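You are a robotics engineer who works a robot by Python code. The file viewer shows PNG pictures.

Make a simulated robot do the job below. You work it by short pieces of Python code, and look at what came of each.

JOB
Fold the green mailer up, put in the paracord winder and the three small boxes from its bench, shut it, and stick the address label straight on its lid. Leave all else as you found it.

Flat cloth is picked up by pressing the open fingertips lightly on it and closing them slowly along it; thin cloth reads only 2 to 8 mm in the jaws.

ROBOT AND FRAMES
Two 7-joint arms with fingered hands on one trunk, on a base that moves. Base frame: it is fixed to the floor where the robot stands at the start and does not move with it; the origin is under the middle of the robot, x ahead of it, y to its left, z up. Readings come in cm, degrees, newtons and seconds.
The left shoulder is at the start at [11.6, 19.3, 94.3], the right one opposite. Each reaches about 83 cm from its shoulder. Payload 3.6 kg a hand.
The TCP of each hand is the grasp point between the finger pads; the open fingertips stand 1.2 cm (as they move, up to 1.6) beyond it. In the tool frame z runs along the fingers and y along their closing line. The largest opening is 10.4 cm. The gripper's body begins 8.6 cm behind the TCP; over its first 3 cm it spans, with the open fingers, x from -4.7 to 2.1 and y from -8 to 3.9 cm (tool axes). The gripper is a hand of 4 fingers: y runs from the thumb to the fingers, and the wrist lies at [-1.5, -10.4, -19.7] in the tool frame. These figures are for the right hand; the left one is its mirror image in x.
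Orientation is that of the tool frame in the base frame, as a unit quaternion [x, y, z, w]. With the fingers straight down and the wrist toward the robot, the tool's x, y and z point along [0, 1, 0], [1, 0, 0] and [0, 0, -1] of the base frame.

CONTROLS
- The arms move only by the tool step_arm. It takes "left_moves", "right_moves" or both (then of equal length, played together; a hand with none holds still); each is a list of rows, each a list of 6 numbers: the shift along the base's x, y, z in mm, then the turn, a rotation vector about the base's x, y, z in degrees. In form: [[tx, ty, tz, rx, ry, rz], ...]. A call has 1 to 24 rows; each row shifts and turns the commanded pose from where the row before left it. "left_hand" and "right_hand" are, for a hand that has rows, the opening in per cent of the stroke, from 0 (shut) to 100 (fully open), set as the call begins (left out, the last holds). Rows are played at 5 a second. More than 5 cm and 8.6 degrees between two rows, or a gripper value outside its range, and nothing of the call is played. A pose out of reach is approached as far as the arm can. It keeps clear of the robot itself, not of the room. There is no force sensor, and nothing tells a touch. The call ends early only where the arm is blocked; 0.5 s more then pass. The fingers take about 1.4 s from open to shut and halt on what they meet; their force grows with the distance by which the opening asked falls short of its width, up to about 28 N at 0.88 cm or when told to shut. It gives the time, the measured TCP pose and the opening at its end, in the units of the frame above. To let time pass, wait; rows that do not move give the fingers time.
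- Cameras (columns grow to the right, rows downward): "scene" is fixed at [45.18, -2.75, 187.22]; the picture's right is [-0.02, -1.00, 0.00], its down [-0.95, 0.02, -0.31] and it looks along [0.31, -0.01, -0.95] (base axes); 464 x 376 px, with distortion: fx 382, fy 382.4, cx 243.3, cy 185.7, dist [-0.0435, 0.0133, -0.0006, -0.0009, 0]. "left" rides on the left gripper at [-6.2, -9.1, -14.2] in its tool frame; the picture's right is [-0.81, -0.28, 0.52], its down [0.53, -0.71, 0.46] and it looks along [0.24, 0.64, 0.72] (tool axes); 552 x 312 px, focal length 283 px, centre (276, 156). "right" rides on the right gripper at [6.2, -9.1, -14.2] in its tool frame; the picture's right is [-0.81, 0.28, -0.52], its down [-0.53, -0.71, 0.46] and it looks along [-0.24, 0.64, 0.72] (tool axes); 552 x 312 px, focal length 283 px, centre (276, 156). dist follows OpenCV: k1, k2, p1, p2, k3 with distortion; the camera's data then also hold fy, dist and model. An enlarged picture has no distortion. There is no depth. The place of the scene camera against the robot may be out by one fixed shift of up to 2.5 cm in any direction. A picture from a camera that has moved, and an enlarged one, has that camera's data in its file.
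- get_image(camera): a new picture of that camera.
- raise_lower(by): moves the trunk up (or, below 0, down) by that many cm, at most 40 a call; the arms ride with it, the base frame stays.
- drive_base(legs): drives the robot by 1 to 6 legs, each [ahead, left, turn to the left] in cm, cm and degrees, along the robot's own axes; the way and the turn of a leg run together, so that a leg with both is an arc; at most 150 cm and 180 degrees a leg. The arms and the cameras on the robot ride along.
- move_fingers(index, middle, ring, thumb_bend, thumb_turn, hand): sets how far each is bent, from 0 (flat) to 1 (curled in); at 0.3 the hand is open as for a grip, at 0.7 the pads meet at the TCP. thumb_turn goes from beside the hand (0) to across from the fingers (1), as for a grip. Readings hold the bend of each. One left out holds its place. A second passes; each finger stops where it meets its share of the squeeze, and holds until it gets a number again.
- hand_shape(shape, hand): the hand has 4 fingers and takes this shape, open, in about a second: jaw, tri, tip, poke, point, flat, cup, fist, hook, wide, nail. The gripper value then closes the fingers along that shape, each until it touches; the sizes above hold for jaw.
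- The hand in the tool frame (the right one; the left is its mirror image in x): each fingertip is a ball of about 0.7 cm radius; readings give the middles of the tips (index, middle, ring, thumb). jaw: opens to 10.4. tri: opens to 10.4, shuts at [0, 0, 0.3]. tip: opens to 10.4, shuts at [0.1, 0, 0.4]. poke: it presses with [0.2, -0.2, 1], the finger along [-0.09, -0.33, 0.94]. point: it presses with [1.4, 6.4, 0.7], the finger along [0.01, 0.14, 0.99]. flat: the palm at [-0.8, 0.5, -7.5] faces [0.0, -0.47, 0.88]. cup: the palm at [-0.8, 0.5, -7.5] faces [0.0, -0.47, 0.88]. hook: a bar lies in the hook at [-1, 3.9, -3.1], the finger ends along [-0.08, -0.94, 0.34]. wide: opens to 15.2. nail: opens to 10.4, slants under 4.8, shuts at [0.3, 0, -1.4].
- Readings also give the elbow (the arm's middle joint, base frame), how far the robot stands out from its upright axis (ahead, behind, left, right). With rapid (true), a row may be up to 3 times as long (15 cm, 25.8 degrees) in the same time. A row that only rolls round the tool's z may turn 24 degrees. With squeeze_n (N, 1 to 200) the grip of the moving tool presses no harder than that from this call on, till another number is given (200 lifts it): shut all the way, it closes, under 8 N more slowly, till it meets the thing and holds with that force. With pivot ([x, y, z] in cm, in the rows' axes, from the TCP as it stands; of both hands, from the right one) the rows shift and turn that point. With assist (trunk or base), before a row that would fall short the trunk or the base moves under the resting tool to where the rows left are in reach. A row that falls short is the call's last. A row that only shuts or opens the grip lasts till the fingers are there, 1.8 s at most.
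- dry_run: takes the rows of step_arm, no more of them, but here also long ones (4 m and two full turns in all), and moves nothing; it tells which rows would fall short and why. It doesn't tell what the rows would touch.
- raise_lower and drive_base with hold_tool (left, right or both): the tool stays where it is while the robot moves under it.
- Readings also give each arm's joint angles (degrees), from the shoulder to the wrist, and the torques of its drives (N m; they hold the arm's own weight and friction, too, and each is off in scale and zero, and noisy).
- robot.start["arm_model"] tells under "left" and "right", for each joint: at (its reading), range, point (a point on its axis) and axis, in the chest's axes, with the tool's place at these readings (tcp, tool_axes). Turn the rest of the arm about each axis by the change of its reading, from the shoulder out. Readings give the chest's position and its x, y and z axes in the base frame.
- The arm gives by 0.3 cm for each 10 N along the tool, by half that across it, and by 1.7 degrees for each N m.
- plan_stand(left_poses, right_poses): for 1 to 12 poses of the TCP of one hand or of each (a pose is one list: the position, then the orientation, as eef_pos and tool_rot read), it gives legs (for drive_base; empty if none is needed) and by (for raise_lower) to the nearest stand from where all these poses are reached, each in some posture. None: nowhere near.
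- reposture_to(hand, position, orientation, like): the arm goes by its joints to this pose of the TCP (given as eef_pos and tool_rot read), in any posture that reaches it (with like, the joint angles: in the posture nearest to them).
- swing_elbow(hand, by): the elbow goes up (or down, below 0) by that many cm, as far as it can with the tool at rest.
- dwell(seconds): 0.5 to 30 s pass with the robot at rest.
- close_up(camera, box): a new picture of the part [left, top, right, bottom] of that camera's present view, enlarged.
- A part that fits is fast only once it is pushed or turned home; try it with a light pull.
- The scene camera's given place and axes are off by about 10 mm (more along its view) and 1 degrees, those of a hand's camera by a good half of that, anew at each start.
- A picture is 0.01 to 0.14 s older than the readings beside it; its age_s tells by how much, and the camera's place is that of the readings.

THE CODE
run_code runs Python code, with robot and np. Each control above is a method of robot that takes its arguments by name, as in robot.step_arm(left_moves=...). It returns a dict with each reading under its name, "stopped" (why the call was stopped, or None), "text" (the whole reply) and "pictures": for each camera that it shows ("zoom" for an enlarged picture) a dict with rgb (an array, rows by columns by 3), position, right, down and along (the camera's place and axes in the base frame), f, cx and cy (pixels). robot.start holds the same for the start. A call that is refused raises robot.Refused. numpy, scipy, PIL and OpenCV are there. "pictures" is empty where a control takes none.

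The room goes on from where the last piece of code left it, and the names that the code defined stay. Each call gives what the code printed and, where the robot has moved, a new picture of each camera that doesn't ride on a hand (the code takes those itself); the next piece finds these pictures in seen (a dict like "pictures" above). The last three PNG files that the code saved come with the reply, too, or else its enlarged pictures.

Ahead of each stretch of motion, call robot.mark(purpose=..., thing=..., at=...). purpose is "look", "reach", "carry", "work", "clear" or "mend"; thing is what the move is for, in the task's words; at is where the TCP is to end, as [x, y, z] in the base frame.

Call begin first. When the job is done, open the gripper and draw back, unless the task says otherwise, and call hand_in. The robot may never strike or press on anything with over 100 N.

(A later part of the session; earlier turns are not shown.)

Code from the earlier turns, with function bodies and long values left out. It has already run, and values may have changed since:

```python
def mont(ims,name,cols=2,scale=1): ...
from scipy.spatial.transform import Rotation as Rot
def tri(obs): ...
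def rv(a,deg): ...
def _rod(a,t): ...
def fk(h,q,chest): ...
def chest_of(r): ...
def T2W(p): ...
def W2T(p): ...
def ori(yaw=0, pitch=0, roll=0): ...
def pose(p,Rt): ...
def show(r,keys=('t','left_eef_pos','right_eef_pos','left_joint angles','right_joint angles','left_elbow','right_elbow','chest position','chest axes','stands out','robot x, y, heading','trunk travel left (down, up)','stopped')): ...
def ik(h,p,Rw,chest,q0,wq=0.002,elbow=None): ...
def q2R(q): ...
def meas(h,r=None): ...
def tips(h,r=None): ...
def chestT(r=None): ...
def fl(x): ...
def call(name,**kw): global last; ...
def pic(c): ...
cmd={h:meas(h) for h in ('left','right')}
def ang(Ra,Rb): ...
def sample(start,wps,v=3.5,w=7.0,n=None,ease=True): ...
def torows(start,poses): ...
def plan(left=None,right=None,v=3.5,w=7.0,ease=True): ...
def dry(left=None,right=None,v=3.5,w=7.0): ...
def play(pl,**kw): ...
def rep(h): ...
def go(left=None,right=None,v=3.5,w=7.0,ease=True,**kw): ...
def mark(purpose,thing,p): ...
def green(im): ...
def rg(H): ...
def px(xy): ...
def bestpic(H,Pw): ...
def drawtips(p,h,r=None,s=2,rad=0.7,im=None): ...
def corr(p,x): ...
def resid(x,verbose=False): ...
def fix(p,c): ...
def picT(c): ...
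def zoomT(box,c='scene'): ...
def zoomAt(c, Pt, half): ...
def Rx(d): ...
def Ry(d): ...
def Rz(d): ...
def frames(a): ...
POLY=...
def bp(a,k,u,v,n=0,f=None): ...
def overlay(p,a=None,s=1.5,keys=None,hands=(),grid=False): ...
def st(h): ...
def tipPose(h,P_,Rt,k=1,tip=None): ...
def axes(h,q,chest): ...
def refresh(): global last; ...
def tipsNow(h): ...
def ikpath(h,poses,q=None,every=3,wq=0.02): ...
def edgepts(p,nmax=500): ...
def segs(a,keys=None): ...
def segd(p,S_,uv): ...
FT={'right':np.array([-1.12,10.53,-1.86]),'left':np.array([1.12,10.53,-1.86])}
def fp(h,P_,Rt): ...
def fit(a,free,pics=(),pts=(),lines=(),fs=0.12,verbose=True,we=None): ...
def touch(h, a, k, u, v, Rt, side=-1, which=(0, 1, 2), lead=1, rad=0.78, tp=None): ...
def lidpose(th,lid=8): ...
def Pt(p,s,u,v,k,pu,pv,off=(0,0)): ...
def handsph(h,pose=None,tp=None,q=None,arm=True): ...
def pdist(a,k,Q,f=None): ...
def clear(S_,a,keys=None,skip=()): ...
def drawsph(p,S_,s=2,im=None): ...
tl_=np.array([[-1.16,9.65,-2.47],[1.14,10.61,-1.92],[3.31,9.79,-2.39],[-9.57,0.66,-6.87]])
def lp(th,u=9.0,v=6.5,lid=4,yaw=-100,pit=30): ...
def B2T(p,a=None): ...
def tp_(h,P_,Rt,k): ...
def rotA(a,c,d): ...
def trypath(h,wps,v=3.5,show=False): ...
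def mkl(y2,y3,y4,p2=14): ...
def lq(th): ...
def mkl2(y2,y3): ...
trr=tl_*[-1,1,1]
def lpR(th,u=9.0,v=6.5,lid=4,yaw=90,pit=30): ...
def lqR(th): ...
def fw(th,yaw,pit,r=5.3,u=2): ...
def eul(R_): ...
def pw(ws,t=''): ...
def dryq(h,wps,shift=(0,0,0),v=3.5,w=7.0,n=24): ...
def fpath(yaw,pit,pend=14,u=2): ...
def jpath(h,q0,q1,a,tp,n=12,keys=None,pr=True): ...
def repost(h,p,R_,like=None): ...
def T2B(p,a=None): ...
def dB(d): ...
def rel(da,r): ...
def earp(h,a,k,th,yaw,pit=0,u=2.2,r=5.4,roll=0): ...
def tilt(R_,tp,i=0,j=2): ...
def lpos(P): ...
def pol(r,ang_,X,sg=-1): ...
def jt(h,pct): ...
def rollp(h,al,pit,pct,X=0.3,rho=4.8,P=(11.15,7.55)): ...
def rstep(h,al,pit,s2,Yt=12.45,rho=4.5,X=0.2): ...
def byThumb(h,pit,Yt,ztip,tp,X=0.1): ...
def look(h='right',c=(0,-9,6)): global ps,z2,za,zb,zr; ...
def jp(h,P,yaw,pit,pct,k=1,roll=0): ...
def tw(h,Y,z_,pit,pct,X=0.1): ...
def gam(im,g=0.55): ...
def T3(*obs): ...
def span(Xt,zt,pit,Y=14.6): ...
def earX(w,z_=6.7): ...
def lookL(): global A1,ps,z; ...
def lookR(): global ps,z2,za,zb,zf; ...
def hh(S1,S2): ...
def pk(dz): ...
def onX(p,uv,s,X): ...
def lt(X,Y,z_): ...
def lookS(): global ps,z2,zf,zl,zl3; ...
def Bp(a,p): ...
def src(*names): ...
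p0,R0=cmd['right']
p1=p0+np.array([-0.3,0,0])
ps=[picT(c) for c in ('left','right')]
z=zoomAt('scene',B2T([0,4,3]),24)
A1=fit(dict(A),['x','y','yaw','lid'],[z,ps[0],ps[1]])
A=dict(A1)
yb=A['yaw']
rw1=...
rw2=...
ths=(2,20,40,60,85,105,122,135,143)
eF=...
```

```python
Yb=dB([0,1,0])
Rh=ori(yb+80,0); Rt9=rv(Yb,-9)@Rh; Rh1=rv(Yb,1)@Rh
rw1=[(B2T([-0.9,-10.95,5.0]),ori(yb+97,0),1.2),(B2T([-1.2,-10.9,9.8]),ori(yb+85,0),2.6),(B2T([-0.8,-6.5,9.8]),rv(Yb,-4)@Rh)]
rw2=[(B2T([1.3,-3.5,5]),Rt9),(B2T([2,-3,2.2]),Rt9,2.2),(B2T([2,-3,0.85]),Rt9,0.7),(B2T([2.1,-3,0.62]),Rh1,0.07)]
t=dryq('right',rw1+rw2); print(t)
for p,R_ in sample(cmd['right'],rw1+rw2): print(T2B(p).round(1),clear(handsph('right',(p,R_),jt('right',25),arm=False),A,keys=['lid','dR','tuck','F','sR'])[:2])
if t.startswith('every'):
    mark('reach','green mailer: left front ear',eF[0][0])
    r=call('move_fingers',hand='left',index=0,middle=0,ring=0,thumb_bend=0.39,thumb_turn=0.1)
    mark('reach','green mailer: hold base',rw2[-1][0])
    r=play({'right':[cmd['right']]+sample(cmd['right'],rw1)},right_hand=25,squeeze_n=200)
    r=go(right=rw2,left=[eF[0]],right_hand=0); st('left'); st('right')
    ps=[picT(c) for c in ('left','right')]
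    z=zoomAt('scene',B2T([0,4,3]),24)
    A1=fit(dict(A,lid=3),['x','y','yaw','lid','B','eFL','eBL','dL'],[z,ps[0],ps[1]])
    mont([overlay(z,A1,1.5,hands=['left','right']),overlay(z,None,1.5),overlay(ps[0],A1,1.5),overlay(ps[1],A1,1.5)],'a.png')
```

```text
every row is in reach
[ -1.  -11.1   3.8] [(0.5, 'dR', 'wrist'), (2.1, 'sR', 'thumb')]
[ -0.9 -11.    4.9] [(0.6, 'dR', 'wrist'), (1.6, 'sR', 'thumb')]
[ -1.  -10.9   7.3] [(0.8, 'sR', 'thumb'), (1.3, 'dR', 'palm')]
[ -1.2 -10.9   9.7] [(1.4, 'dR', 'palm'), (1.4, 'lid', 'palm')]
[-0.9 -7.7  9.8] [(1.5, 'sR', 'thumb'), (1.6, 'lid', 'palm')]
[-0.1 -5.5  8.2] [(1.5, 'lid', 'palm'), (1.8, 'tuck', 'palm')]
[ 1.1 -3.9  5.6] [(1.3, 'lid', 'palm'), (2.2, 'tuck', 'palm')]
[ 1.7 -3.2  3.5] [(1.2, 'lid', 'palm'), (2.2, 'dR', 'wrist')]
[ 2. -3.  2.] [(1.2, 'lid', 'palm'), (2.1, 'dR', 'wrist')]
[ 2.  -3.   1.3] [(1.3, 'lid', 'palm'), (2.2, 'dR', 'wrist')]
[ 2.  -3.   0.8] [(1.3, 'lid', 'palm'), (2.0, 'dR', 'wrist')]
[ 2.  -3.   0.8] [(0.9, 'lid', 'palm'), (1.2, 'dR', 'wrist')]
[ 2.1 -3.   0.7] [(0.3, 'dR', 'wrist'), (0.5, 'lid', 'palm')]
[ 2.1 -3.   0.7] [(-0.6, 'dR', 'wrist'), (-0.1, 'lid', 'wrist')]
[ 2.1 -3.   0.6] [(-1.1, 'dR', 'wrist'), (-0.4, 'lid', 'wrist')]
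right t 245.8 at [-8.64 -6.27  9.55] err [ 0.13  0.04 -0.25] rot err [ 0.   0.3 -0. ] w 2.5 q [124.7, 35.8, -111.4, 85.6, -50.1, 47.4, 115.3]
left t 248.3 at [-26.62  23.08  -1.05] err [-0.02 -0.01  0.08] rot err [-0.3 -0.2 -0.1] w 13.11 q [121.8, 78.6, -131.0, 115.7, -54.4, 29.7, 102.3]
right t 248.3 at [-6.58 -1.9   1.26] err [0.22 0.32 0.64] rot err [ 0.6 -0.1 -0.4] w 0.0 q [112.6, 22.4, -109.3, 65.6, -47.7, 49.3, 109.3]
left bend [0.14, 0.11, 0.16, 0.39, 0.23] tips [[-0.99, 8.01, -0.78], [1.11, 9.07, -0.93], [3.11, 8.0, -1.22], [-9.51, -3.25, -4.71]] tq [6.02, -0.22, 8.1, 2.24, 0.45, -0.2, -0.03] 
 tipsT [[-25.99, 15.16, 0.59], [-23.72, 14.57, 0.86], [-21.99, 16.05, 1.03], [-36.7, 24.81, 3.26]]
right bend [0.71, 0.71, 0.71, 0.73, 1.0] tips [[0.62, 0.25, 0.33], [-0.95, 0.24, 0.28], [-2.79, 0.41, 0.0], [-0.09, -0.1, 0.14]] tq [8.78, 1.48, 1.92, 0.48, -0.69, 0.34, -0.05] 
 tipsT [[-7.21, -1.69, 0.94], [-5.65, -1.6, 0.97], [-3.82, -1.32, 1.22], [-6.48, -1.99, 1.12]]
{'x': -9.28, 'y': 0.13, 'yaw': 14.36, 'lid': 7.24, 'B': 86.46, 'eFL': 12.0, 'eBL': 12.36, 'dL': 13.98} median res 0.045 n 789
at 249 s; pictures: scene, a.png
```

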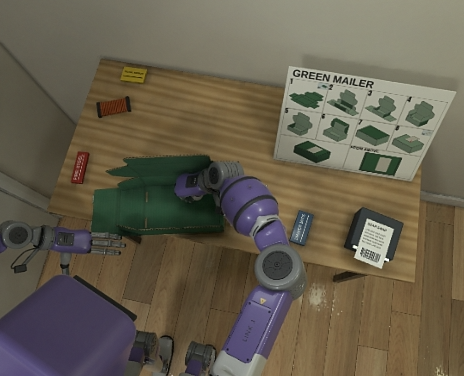

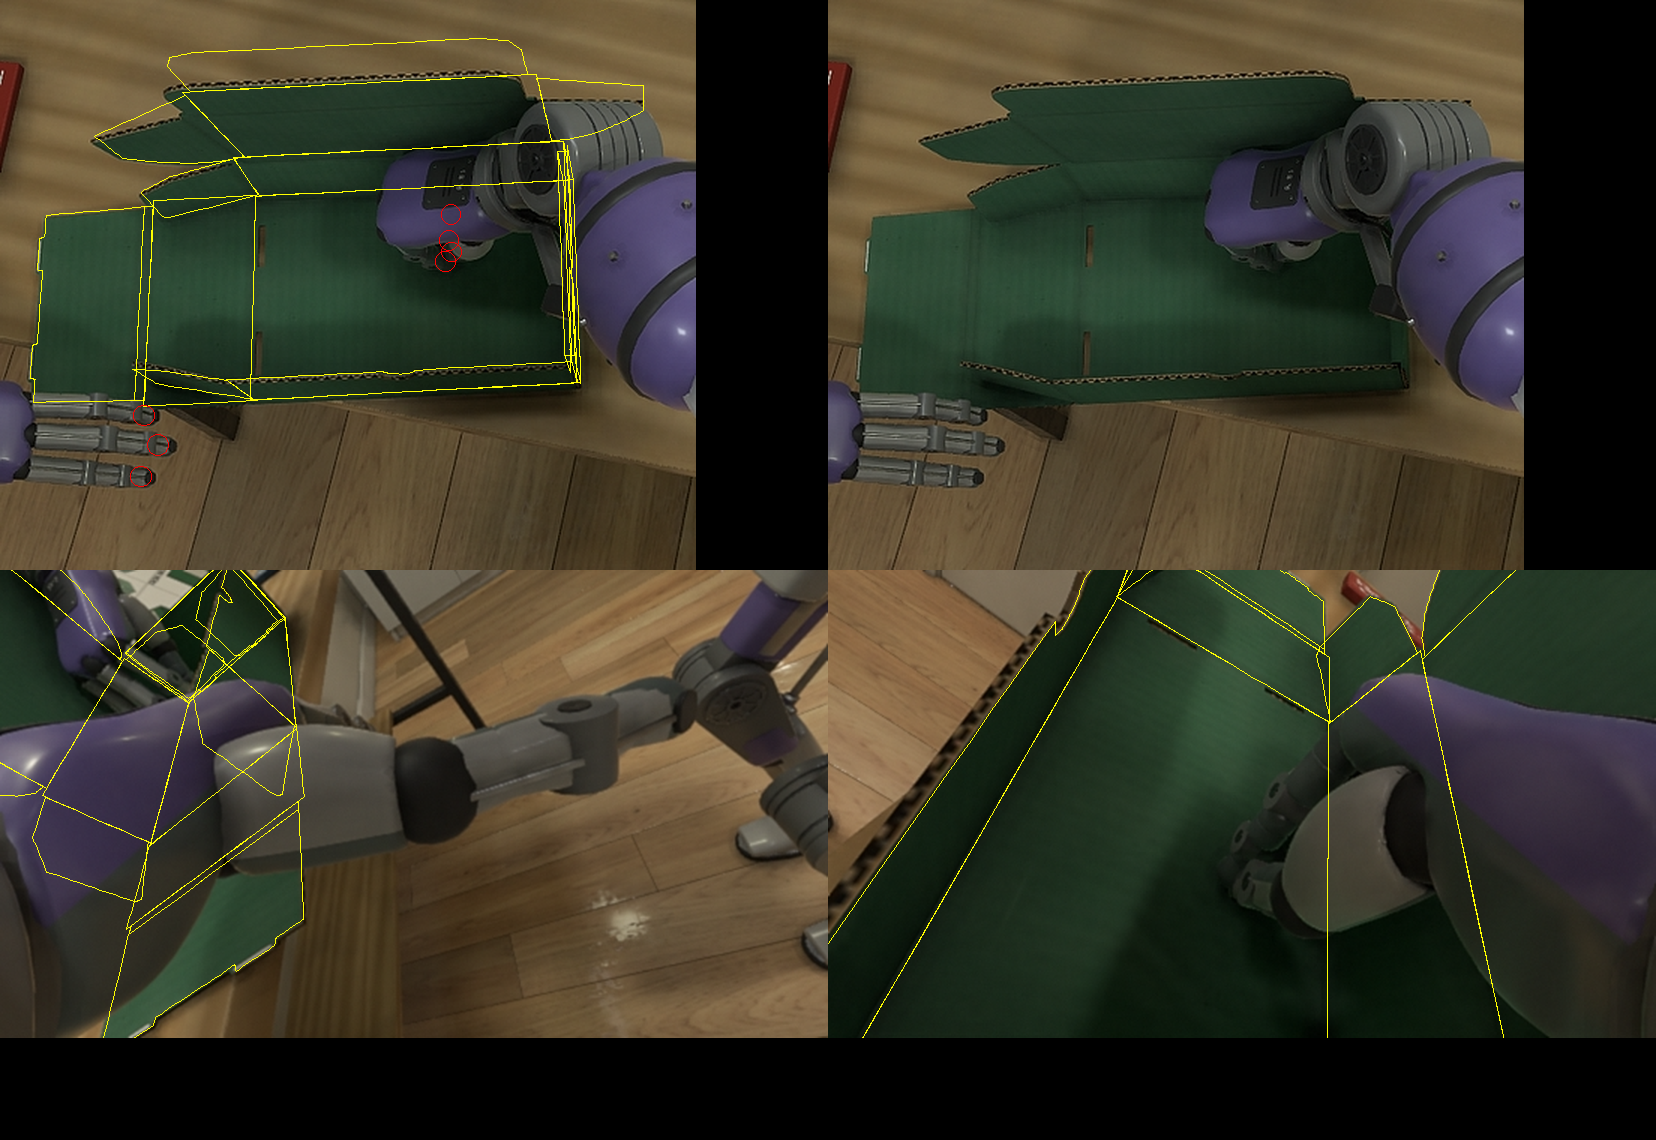

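```python
A1=fit(dict(A1,lid=11,tuck=8,dL=6,dR=-5),['x','y','yaw','lid','B','eFL','eBL','dL','dR','tuck'],[z,ps[0],ps[1]])
mont([gam(overlay(z,A1,2),0.7),gam(overlay(ps[1],A1,1.6),0.7)],'a.png')
A=dict(A1); yb=A['yaw']
r=call('move_fingers',hand='left',index=0,middle=0,ring=0,thumb_bend=0.39,thumb_turn=0.1); st('left')
```

```text
{'x': -9.28, 'y': 0.12, 'yaw': 14.34, 'lid': 9.11, 'B': 89.69, 'eFL': 12.0, 'eBL': 10.79, 'dL': 4.66, 'dR': -5.0, 'tuck': -0.49} median res 0.042 n 789
left bend [0.1, 0.0, 0.01, 0.35, 0.2] tips [[-0.99, 8.29, -1.06], [1.11, 10.56, -1.99], [3.15, 9.76, -2.24], [-10.29, -2.29, -6.71]] tq [6.19, -0.93, 8.31, 1.76, 0.45, -0.17, 0.02] 
 tipsT [[-25.95, 14.94, 0.9], [-23.46, 13.26, 2.08], [-21.63, 14.48, 2.25], [-37.34, 23.95, 5.34]]
at 250 s; pictures: scene, a.png
```

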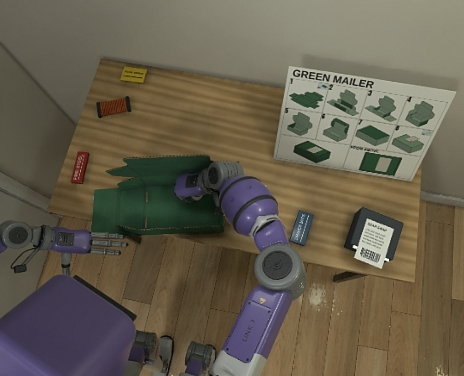

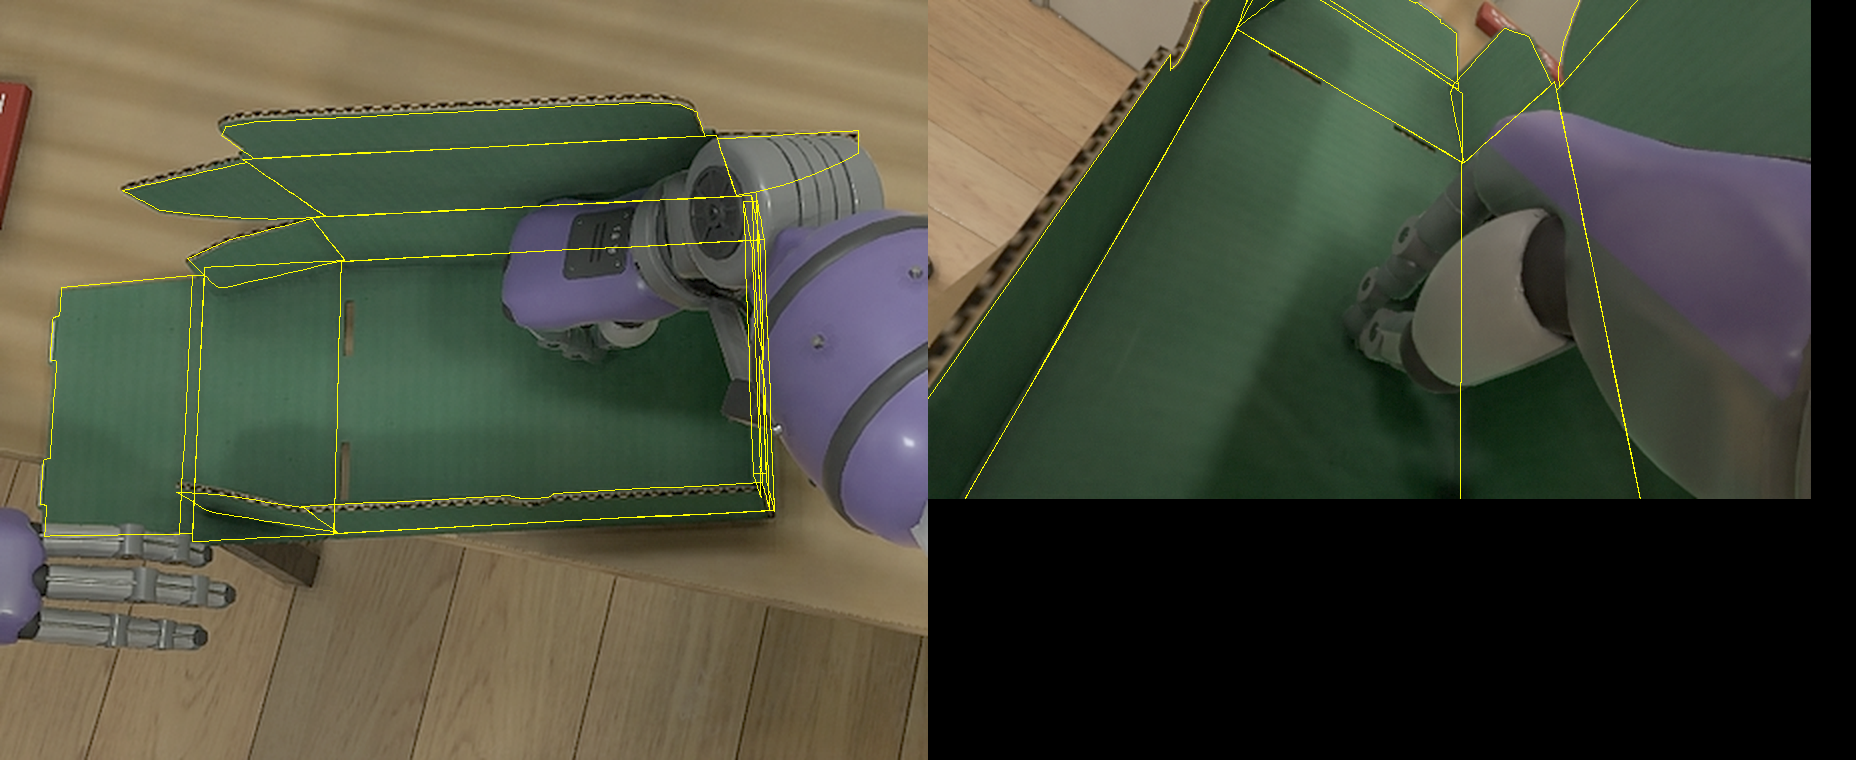

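```python
r=robot.get_image(camera='left'); print([k for k in r.keys()]); print(r['text'][:600])
if 'left_fingertips' in r: last=r; st('left')
```

```text
['stopped', 'text', 'taken', 'pictures']
taken
at 250 s; pictures: none, as the robot has not moved
```

```python
A.update(F=90)
TL0=tl_.copy()
def earF(ths,u=2.5): return [earp('left',A,'eFL',th,-np.interp(th,[0,90,143],[92,98,104]),pit=np.interp(th,[0,60],[6,0]),u=u)+(1.6 if th<130 else 0.9,) for th in ths]
w1=earF((20,38),u=2.9)
mark('work','green mailer: left front ear in',earF((143,))[0][0])
r=go(left=w1,ease=False); st('left')
tl_=np.array(last['left_fingertips'],float)
low=tl_[0][2]>-2.0
w2=earF((60,85,105,122,135,143),u=2.7 if low else 2.3)
for w in w2: print(T2B(w[0]+tl_[:3]@w[1].T).round(1).tolist())
t=dryq('left',w2); print(t)
if t.startswith('every') and min((w[0]+tl_[:3]@w[1].T)[:,2].min() for w in w2)>1.15:
    r=go(left=w2); st('left'); rep('right')
    ps=[picT(c) for c in ('left','right')]
    z=zoomAt('scene',B2T([0,8,3]),20)
    A1=fit(dict(A,eFL=143),['x','y','yaw','F','eFL','eBL','lid'],[z,ps[1]])
    mont([overlay(z,A1,1.5,hands=['left','right']),overlay(z,None,1.5),overlay(ps[0],A1,1.5),overlay(ps[1],A1,1.5)],'a.png')
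```

```text
left t 251.2 at [-22.85  23.46   0.2 ] err [-0.08 -0.03  0.01] rot err [-0.1 -0.1 -0.1] w 13.77 q [116.6, 73.9, -119.7, 110.0, -59.1, 37.0, 109.2]
left bend [0.1, 0.0, 0.0, 0.36, 0.16] tips [[-1.03, 8.37, -1.06], [1.11, 10.56, -1.99], [3.25, 9.8, -2.36], [-10.45, -2.16, -7.17]] tq [7.56, -0.16, 10.21, 0.75, 0.48, -0.74, 0.1] 
 tipsT [[-22.46, 15.09, 1.59], [-19.98, 13.33, 2.61], [-18.01, 14.45, 2.95], [-33.57, 24.1, 7.27]]
[[-7.0, 16.7, 1.5], [-5.1, 14.3, 2.4], [-2.9, 14.8, 2.8]]
[[-4.7, 14.9, 1.7], [-2.9, 12.5, 2.6], [-0.6, 13.0, 3.0]]
[[-3.9, 13.2, 1.8], [-2.2, 10.7, 2.7], [0.1, 11.1, 3.1]]
[[-4.1, 11.7, 1.8], [-2.4, 9.1, 2.8], [-0.2, 9.4, 3.1]]
[[-4.4, 10.4, 1.9], [-2.9, 7.8, 2.8], [-0.6, 8.1, 3.2]]
[[-4.6, 9.4, 2.1], [-3.1, 6.8, 3.0], [-0.8, 7.0, 3.4]]
every row is in reach
left t 254.1 at [-15.18  16.41   1.12] err [-0.04 -0.09  0.12] rot err [-0.3  0.2  0.1] w 13.92 q [115.5, 53.1, -113.9, 94.9, -54.9, 43.5, 109.3]
left bend [0.1, 0.01, 0.0, 0.34, 0.15] tips [[-0.94, 8.33, -1.23], [0.8, 10.45, -1.66], [3.39, 9.85, -2.43], [-10.48, -2.09, -7.39]] tq [9.78, 0.71, 10.17, 0.61, 0.62, -0.22, -0.06] 
 tipsT [[-16.05, 8.08, 2.39], [-14.3, 5.98, 2.82], [-11.71, 6.6, 3.58], [-25.65, 18.46, 8.54]]
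right t 254.1 at [-6.52 -1.97  1.08] err [0.28 0.25 0.46] rot err [ 0.4 -0.4 -0.3] w 0.0 q [112.1, 22.2, -109.4, 65.3, -47.9, 49.0, 108.9]
{'x': -9.58, 'y': 0.06, 'yaw': 13.86, 'F': 92.24, 'eFL': 143.0, 'eBL': 9.61, 'lid': 8.15} median res 0.021 n 587
at 255 s; pictures: scene, a.png
```

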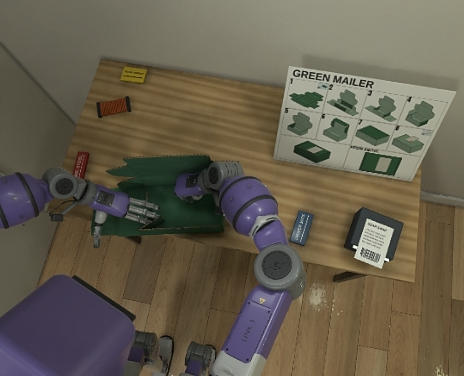

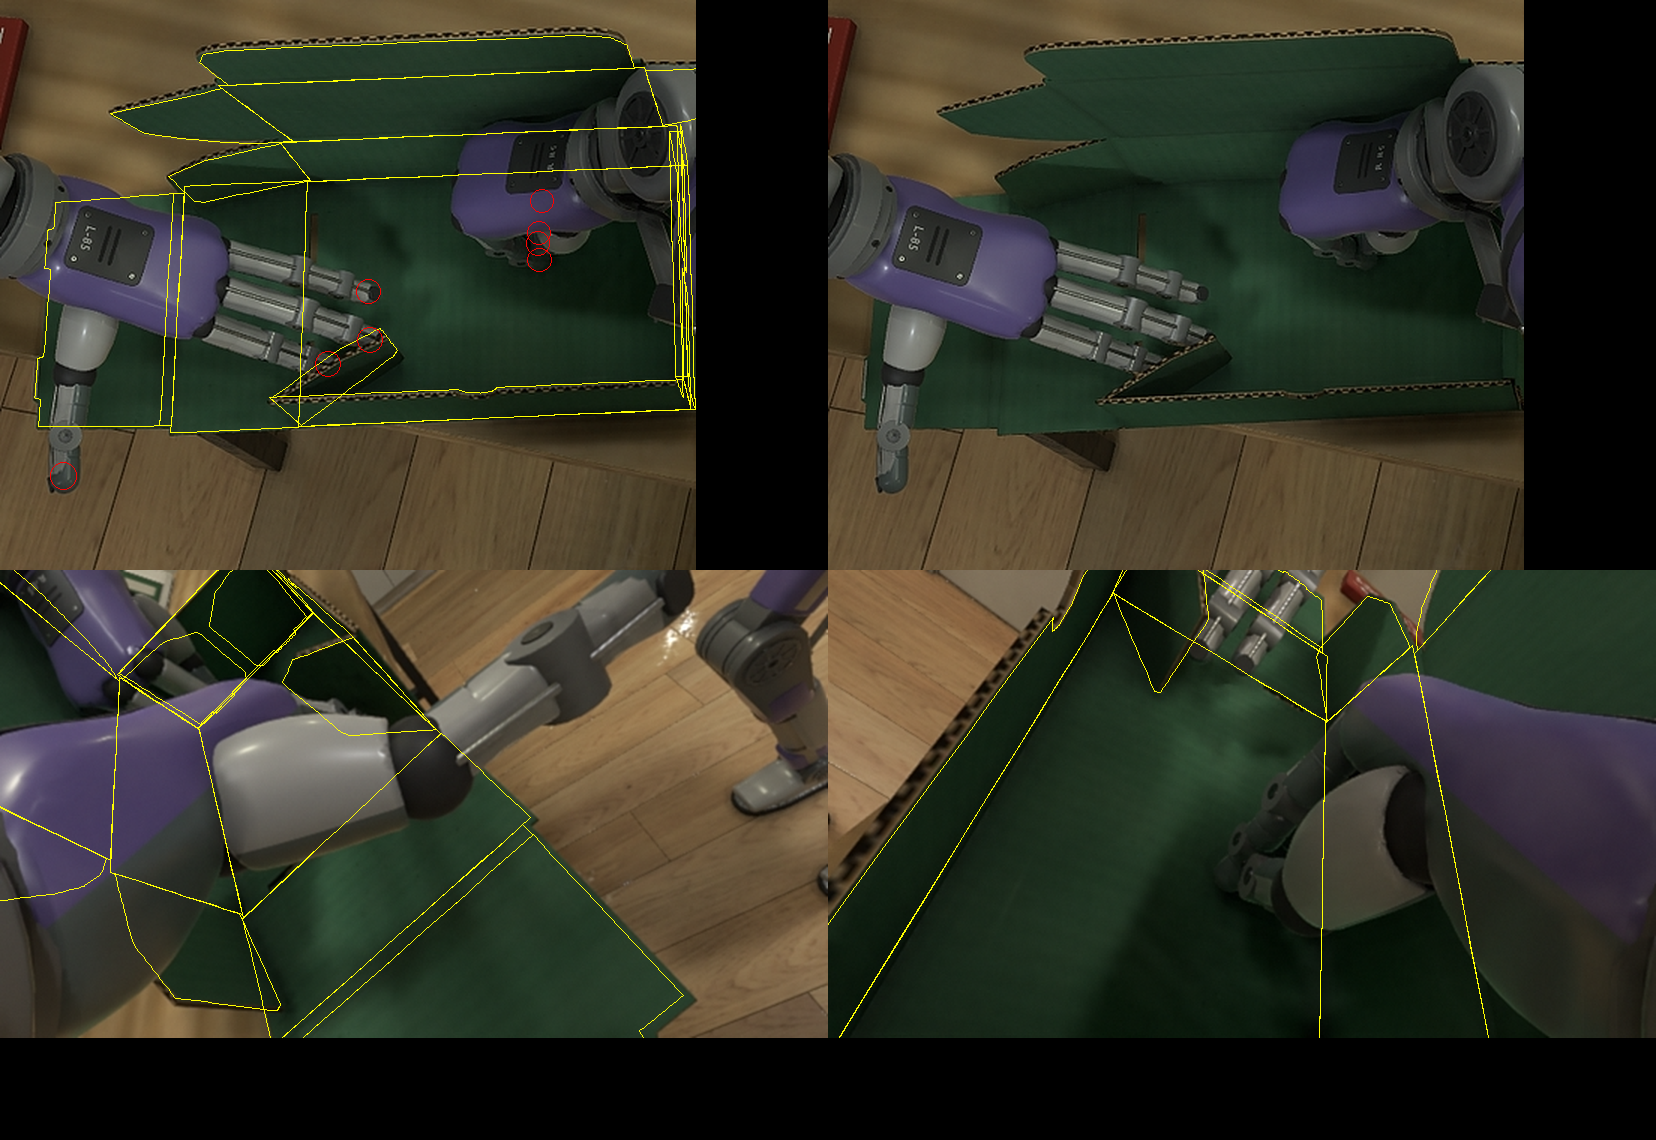

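```python
A.update(x=-9.45,y=0.08,yaw=14.05,eFL=76,eBL=10,lid=8.5); yb=A['yaw']
print(FT)
ths=(-12,5,22,40,60,85,105,122,135,143)
eB=[earp('left',A,'eBL',th,-np.interp(th,[0,90,143],[88,80,74]),pit=np.interp(th,[0,60],[4,0]),r=5.0,u=2.5)+(1.7 if th<130 else 0.9,) for th in ths]
Rm=ori(yb-95,2)
def fpl(P,R_): return B2T(P)-R_@tl_[1],R_
tr=[fpl([-1.2,10,3.3],Rm)+(1.8,),fpl([-0.2,15.5,3.3],Rm)+(2.5,),fpl([4,20.3,3.2],ori(yb-90,4)),fpl([11.5,20.3,2.9],ori(yb-88,4))]
for p,R_ in sample(cmd['left'],tr+eB[:1]): print(T2B(p+R_@tl_[1]).round(1),clear(handsph('left',(p,R_),tl_,arm=False),A)[:2])
ok=True
for th,w in zip(ths,eB):
    c=clear(handsph('left',w[:2],tl_,arm=False),dict(A,eBL=max(th,10)))[:4]
    print(th,T2B(w[0]+tl_[:3]@w[1].T).round(1).tolist(),c)
t=dryq('left',tr+eB); print(t); Q=trypath('left',tr+eB)
```

```text
{'right': array([-1.12, 10.53, -1.86]), 'left': array([ 1.12, 10.53, -1.86])}
[-2.5  7.6  3.1] [(-0.7, 'eFL', 'f0'), (1.4, 'base', 'f0')]
[-1.6  9.3  3.2] [(-0.6, 'eFL', 'f0'), (1.5, 'base', 'f0')]
[-0.9 11.5  3.3] [(-0.6, 'eFL', 'f1'), (1.5, 'oL', 'f0')]
[-0.5 13.8  3.3] [(0.2, 'eFL', 'f1'), (1.5, 'oL', 'f0')]
[ 0.5 16.3  3.3] [(1.5, 'oL', 'f0'), (1.5, 'sL', 'f0')]
[ 2.9 19.1  3.2] [(1.4, 'eBL', 'f2'), (1.4, 'iL', 'f0')]
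[ 6.  20.3  3.1] [(1.3, 'iL', 'f0'), (1.5, 'eBL', 'f1')]
[ 9.5 20.3  3. ] [(1.2, 'iL', 'f0'), (2.6, 'sL', 'f0')]
[11.5 19.6  3. ] [(2.2, 'iL', 'f0'), (2.8, 'sL', 'f0')]
[11.5 18.   3.2] [(2.2, 'oL', 'f0'), (2.3, 'iL', 'f0')]
[11.5 16.4  3.3] [(2.1, 'oL', 'f0'), (2.3, 'eBL', 'f0')]
[11.5 14.8  3.5] [(2.0, 'eBL', 'f0'), (2.3, 'oL', 'f0')]
[11.5 14.   3.6] [(1.9, 'eBL', 'f0'), (2.3, 'oL', 'f0')]
-12 [[9.3, 16.0, 2.5], [11.5, 14.0, 3.6], [13.6, 14.8, 3.9]] [(1.9, 'eBL', 'f0'), (2.3, 'oL', 'f0'), (3.7, 'sL', 'f0'), (4.1, 'B', 'f1')]
5 [[7.8, 16.3, 2.5], [10.1, 14.3, 3.6], [12.2, 15.2, 3.9]] [(0.5, 'eBL', 'f0'), (1.8, 'oL', 'f0'), (3.0, 'sL', 'f0'), (3.3, 'B', 'f1')]
22 [[6.3, 16.3, 2.5], [8.6, 14.3, 3.6], [10.7, 15.2, 3.9]] [(0.1, 'eBL', 'f0'), (1.8, 'oL', 'f0'), (2.5, 'B', 'f1'), (2.9, 'sL', 'f0')]
40 [[4.5, 16.0, 2.4], [6.9, 14.1, 3.4], [8.9, 15.1, 3.7]] [(0.1, 'eBL', 'f0'), (1.6, 'oL', 'f0'), (2.1, 'B', 'f1'), (3.0, 'sL', 'f0')]
60 [[1.7, 16.0, 1.8], [4.1, 14.1, 2.8], [6.1, 15.2, 3.1]] [(0.1, 'eBL', 'f1'), (1.1, 'oL', 'f0'), (2.6, 'sL', 'f0'), (3.1, 'base', 'f1')]
85 [[0.1, 14.3, 1.6], [2.6, 12.5, 2.6], [4.5, 13.6, 2.9]] [(0.1, 'eBL', 'f1'), (0.9, 'eFL', 'f0'), (0.9, 'oL', 'f0'), (2.0, 'base', 'f1')]
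105 [[-0.4, 12.4, 1.6], [2.2, 10.7, 2.5], [4.1, 11.9, 2.9]] [(-0.5, 'eFL', 'f0'), (0.1, 'eBL', 'f1'), (0.8, 'oL', 'f0'), (1.1, 'base', 'f0')]
122 [[-0.7, 10.4, 1.5], [1.9, 8.7, 2.4], [3.8, 10.0, 2.8]] [(-0.6, 'eFL', 'f0'), (0.1, 'eBL', 'f1'), (0.7, 'base', 'f0'), (1.1, 'oL', 'f0')]
135 [[-0.7, 9.0, 1.4], [1.9, 7.4, 2.3], [3.8, 8.7, 2.7]] [(-0.9, 'eFL', 'f0'), (0.1, 'eBL', 'f2'), (0.6, 'base', 'f0'), (2.1, 'oL', 'f0')]
143 [[-0.5, 8.2, 1.3], [2.2, 6.7, 2.2], [4.0, 8.0, 2.6]] [(-0.3, 'eFL', 'f0'), (0.1, 'eBL', 'f2'), (0.5, 'base', 'f0'), (2.6, 'oL', 'f0')]
every row is in reach
left n 24 maxerr 0.1 at 20 maxstep [ 2.  6.  2. 12.  6.  5.  9.] min [ 106.   51. -119.   60.  -92.   25.   89.] max [ 118.   67. -103.  108.  -39.   58.  167.] end [ 117.   57. -118.  108.  -92.   25.  167.]
at 255 s; pictures: scene
```

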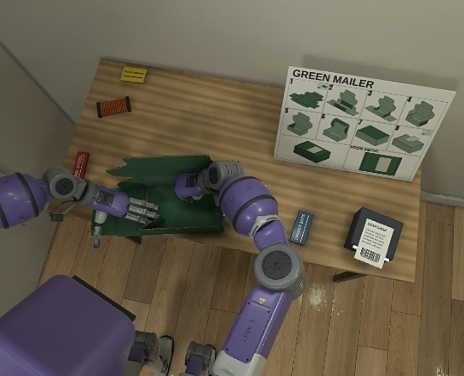

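```python
ths=(8,24,42,62,85,105,122,135,143)
eB=[earp('left',A,'eBL',th,-np.interp(th,[0,90,143],[88,80,76]),pit=np.interp(th,[0,60],[4,1]),r=np.interp(th,[60,95],[5.0,4.5]),u=2.7)+(1.7 if th<130 else 0.8,) for th in ths]
tr=[fpl([-1.2,10,3.3],Rm)+(1.8,),fpl([-0.2,15.5,3.3],Rm)+(2.5,),fpl([3.6,20.0,3.3],ori(yb-90,4)),fpl([10.4,20.0,3.3],ori(yb-88,4))]
Rm2=ori(yb-79,2); Rd=ori(yb-82,12)
lw1=[(eB[-1][0],eB[-1][1],0.01),fpl([3.0,10.5,3.2],Rm2)+(1.8,),fpl([3.0,15.5,3.3],Rm2)+(2.5,),fpl([1.5,18.8,3.6],Rm2),fpl([-5.8,29,3.0],Rd)]
lw1[0]=(eB[-1][0]+[0,0,0.01],eB[-1][1],0.01)
t=dryq('left',tr+eB+lw1); print(t); Q=trypath('left',tr+eB+lw1)
if t.startswith('every'):
    mark('work','green mailer: left back ear in',eB[-1][0])
    r=go(left=tr+eB); st('left'); rep('right')
    zb=zoomAt('scene',B2T([0,8,3]),16); pb=picT('right')
    mark('reach','green mailer: left side flap',lw1[-1][0])
    r=go(left=lw1[1:]); st('left'); rep('right')
    ps=[picT(c) for c in ('left','right')]
    z=zoomAt('scene',B2T([0,10,3]),22)
    A1=fit(dict(A,eFL=76,eBL=76),['x','y','yaw','F','B','eFL','eBL','lid'],[z,ps[1]])
    mont([overlay(z,A1,1.5,hands=['left','right']),overlay(zb,None,1.5),overlay(ps[0],A1,1.5),overlay(ps[1],A1,1.5)],'a.png')
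```

```text
every row is in reach
left n 32 maxerr 0.0 at 29 maxstep [ 4.  6.  3. 11. 10.  4. 14.] min [  98.   55. -119.   64.  -84.   25.   73.] max [ 117.   90. -104.  106.  -29.   57.  156.] end [  98.   90. -109.   98.  -29.   44.   73.]
left t 260.7 at [-14.52  16.46   0.43] err [0.27 0.16 0.16] rot err [-0.3 -0.1 -0.3] w 14.14 q [125.1, 54.9, -129.9, 105.6, -75.4, 19.2, 151.8]
left bend [0.0, 0.0, 0.0, 0.34, 0.15] tips [[-1.26, 9.54, -2.41], [1.16, 10.52, -1.71], [3.34, 9.9, -2.52], [-10.6, -1.95, -7.33]] tq [9.75, -2.26, 9.68, 0.25, 0.3, -0.86, -0.02] 
 tipsT [[-11.21, 7.48, 3.05], [-8.6, 7.73, 2.37], [-6.97, 9.31, 3.16], [-24.87, 13.39, 7.73]]
right t 260.7 at [-6.55 -1.98  1.08] err [0.25 0.23 0.46] rot err [ 0.4 -0.4 -0.3] w 0.0 q [112.1, 22.2, -109.4, 65.3, -47.9, 49.0, 109.0]
left t 263.2 at [-26.73  35.72  -1.02] err [0.13 0.14 0.12] rot err [-0.3 -0.1 -0.2] w 14.33 q [104.2, 90.5, -114.7, 98.0, -28.2, 44.1, 72.6]
left bend [0.0, 0.0, 0.0, 0.34, 0.16] tips [[-1.16, 9.89, -2.8], [1.16, 10.52, -1.71], [3.23, 9.59, -2.09], [-10.48, -2.09, -7.4]] tq [4.07, 4.85, 8.53, 0.35, 0.54, 0.38, 0.04] 
 tipsT [[-24.44, 26.87, 3.83], [-21.97, 26.95, 2.9], [-20.42, 28.64, 3.07], [-37.81, 35.18, 5.76]]
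right t 263.2 at [-6.56 -1.99  1.07] err [0.24 0.23 0.45] rot err [ 0.4 -0.4 -0.3] w 0.0 q [112.1, 22.2, -109.4, 65.3, -47.9, 49.0, 109.0]
{'x': -9.61, 'y': 0.04, 'yaw': 14.2, 'F': 91.35, 'B': 87.19, 'eFL': 76.0, 'eBL': 75.3, 'lid': 11.52} median res 0.024 n 596
at 263 s; pictures: scene, a.png
```

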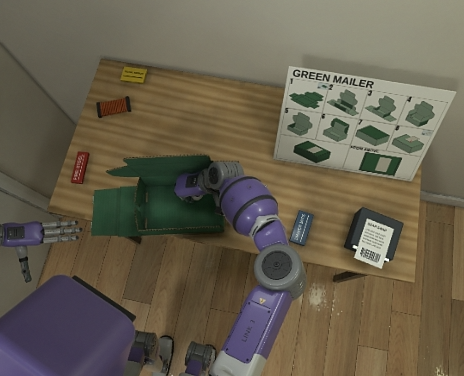

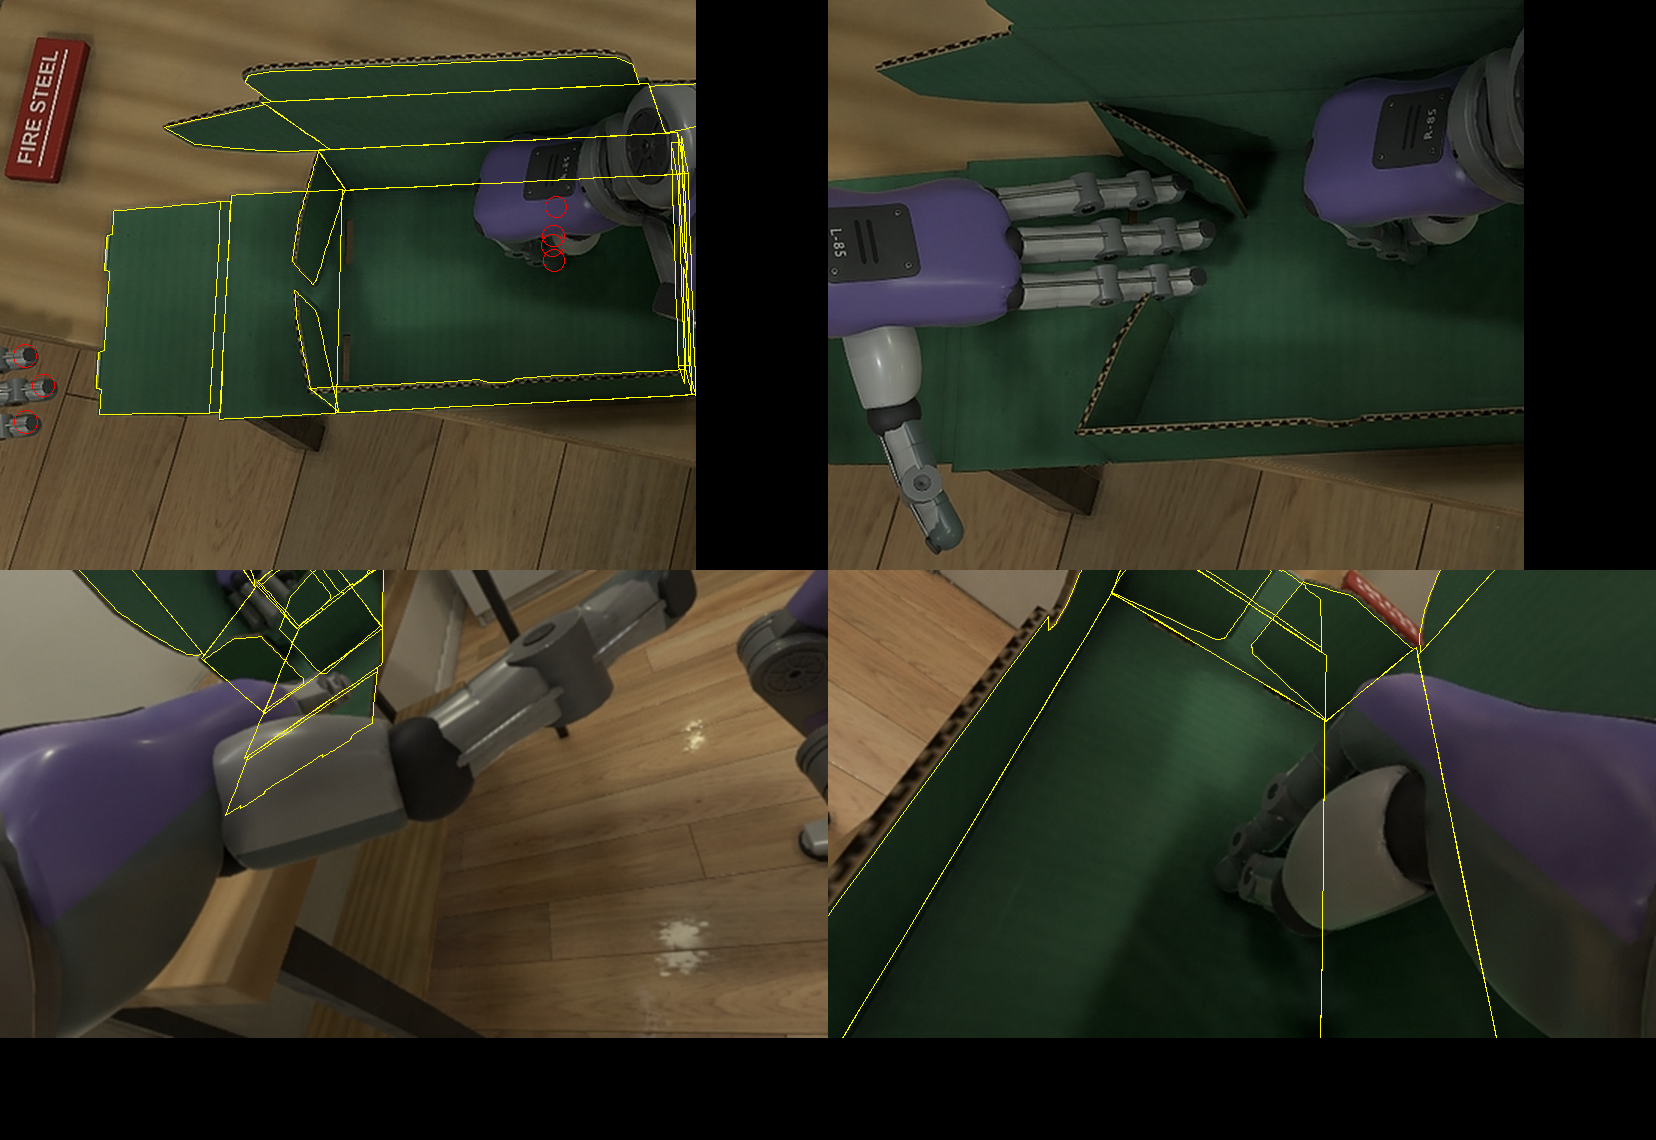

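```python
A=dict(A1); yb=A['yaw']; tl_=TL0.copy(); Yb=dB([0,1,0])
liftL=[(13.8,-5.5,-6.3,82,12,1.8),(12.7,0,-6.3,82,12,1.5),(12.2,10,-5.9,83,13,1.8),(12,25,-4.8,85,15,2.2),(12,45,-3.0,87,19,2.2),(12,62,-1.5,89,23,2.2),(12,78,-0.8,90,26,2.0)]
wl=[fp('left',pol(r_,a_,X,1),ori(yb-yw,pt))+(v,) for r_,a_,X,yw,pt,v in liftL]
dn=[fp('left',B2T([-6.4,29,-1.4]),Rd)+(2,)]
for (r_,a_,X,yw,pt,v),w in zip(liftL,wl):
    S_=handsph('left',w[:2],tl_,arm=False); print(a_,clear(S_,dict(A,oL=max(a_+4,0)))[:2],'bench',round(min([max(-18.3-s[0][0],s[0][2]+0.13)-s[1] for s in S_]),1))
t=dryq('left',dn+wl); print(t)
r0,Rr0=cmd['right']
if t.startswith('every'):
    Ls=sample(cmd['left'],dn+wl[:5]); n=len(Ls)
    Rs_=[(r0+np.array([0,0,0.0])+dB([0.1,0,0])*min(1,(i+1)/5),rv(Yb,7*min(1,(i+1)/5))@Rr0) for i in range(n)]
    mark('work','green mailer: left side wall up',wl[-1][0])
    r=play({'left':Ls,'right':Rs_}); st('left'); st('right')
    ps=[picT(c) for c in ('left','right')]
    z=zoomAt('scene',B2T([0,8,5]),22)
    A1=fit(dict(A,oL=44,s1L=3,s2L=3,lid=6,B=86),['x','y','yaw','B','eFL','eBL','lid','dL','oL','s2L'],[z,ps[1]])
    mont([overlay(z,A1,1.5,hands=['left','right']),overlay(z,None,1.5),overlay(ps[0],A1,1.5),overlay(ps[1],A1,1.5)],'a.png')
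```

```text
-5.5 [(-0.2, 'iL', 'f1'), (5.0, 'sL', 'f1')] bench 1.2
0 [(-0.7, 'iL', 'f2'), (3.9, 'sL', 'f1')] bench 0.9
10 [(-0.8, 'iL', 'f1'), (3.4, 'sL', 'f1')] bench 1.9
25 [(-0.1, 'iL', 'f1'), (3.2, 'sL', 'f1')] bench 4.6
45 [(0.0, 'iL', 'f1'), (3.3, 'sL', 'f1')] bench 8.0
62 [(0.1, 'iL', 'f1'), (3.3, 'sL', 'f1')] bench 10.1
78 [(0.1, 'iL', 'f1'), (3.3, 'sL', 'f1')] bench 11.0
every row is in reach
left t 266.0 at [-21.2   27.32   3.37] err [0.07 0.02 0.07] rot err [ 0.1 -0.2 -0.6] w 14.5 q [108.7, 81.4, -112.5, 100.5, -26.3, 43.1, 78.6]
right t 266.0 at [-6.23 -1.89  1.28] err [0.47 0.3  0.66] rot err [ 0.2 -0.6 -0.2] w 0.0 q [110.5, 16.5, -108.5, 53.3, -44.3, 59.4, 107.7]
left bend [0.0, 0.0, 0.0, 0.34, 0.16] tips [[-1.13, 10.13, -3.27], [1.16, 10.52, -1.71], [3.23, 9.59, -2.09], [-10.48, -2.09, -7.4]] tq [6.52, 2.14, 11.38, -0.33, 1.27, -0.75, 0.22] 
 tipsT [[-19.87, 18.83, 9.76], [-17.42, 18.65, 8.42], [-15.72, 20.2, 8.48], [-32.52, 28.52, 9.64]]
right bend [0.71, 0.72, 0.71, 0.76, 1.0] tips [[0.77, -0.03, 0.31], [-0.93, 0.23, 0.16], [-2.79, 0.41, 0.0], [-0.14, 0.18, -0.03]] tq [7.88, 1.09, 0.77, 0.88, -0.62, 1.71, 0.16] 
 tipsT [[-7.03, -1.98, 1.07], [-5.34, -1.61, 1.0], [-3.49, -1.31, 0.92], [-6.1, -1.7, 1.29]]
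{'x': -9.61, 'y': 0.43, 'yaw': 8.81, 'B': 82.63, 'eFL': 76.0, 'eBL': 85.77, 'lid': 5.74, 'dL': 9.87, 'oL': 40.9, 's2L': 22.2} median res 0.07 n 523
at 266 s; pictures: scene, a.png
```

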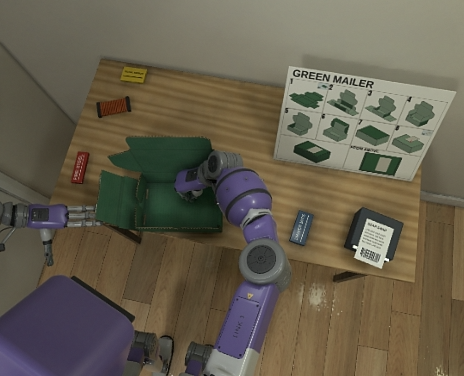

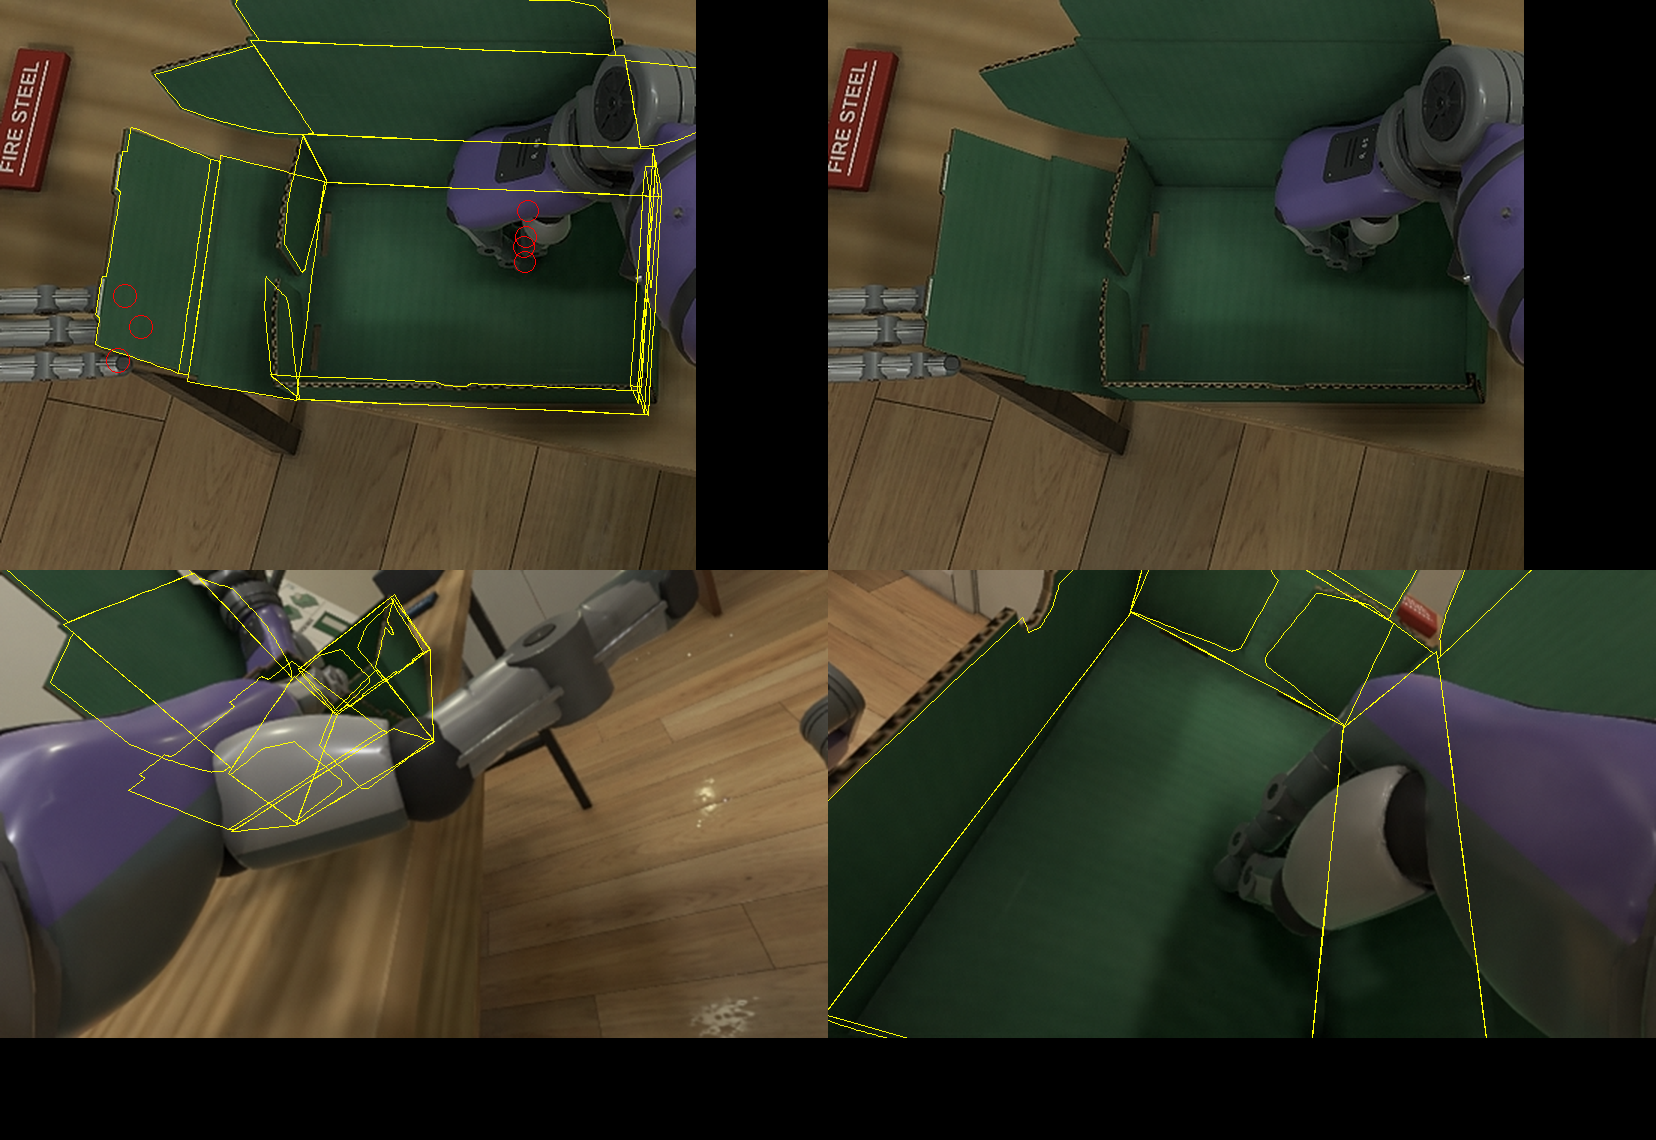

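```python
pts=[Pt(z,1.5,1486-828,403,'base',-11.52,-7.47),Pt(z,1.5,1130-828,400,'base',11.52,-7.47),Pt(z,1.5,1157-828,185,'base',11.3,7.3),Pt(z,1.5,1103-828,383,'F',11.28,7.2),Pt(z,1.5,924-828,346,'iL',-6.82,7.05),Pt(z,1.5,953-828,129,'iL',6.82,7.05)]
A2=fit(dict(A1,yaw=11,x=-9.2,eFL=85,eBL=85,B=86,lid=5,dL=5,oL=44,s1L=5,s2L=5),['x','y','yaw','F','B','eFL','eBL','lid','dL','dR','oL','s1L','s2L'],[z,ps[0],ps[1]],pts)
A2=fit(A2,['x','y','yaw','F','B','eFL','eBL','lid','dL','dR','oL','s1L','s2L'],[z,ps[0],ps[1]])
zs=zoomAt('scene',B2T([0,0,5]),24)
mont([gam(overlay(z,A2,1.5),0.7),gam(overlay(zs,A2,1.5),0.7),gam(overlay(ps[0],A2,1.5),.7),gam(overlay(ps[1],A2,1.5),.7)],'a.png')
print(T2B(tips('left'),A2).round(2),T2B(tips('right'),A2).round(2))
```

```text
{'x': -9.1, 'y': 0.38, 'yaw': 10.64, 'F': 86.24, 'B': 83.44, 'eFL': 85.0, 'eBL': 88.37, 'lid': 5.08, 'dL': 8.44, 'dR': -5.0, 'oL': 42.33, 's1L': 16.27, 's2L': 4.3} median res 0.017 n 593
{'x': -9.13, 'y': 0.36, 'yaw': 10.57, 'F': 86.35, 'B': 82.95, 'eFL': 85.0, 'eBL': 87.71, 'lid': 5.71, 'dL': 8.66, 'dR': -5.0, 'oL': 41.09, 's1L': 46.47, 's2L': -27.06} median res 0.04 n 581
[[ -7.17  20.13   9.76]
 [ -4.79  19.5    8.42]
 [ -2.84  20.71   8.48]
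 [-17.82  31.97   9.64]] [[ 1.64 -2.69  1.07]
 [ 3.36 -2.63  1.  ]
 [ 5.24 -2.67  0.92]
 [ 2.6  -2.59  1.29]]
at 266 s; pictures: a.png
```

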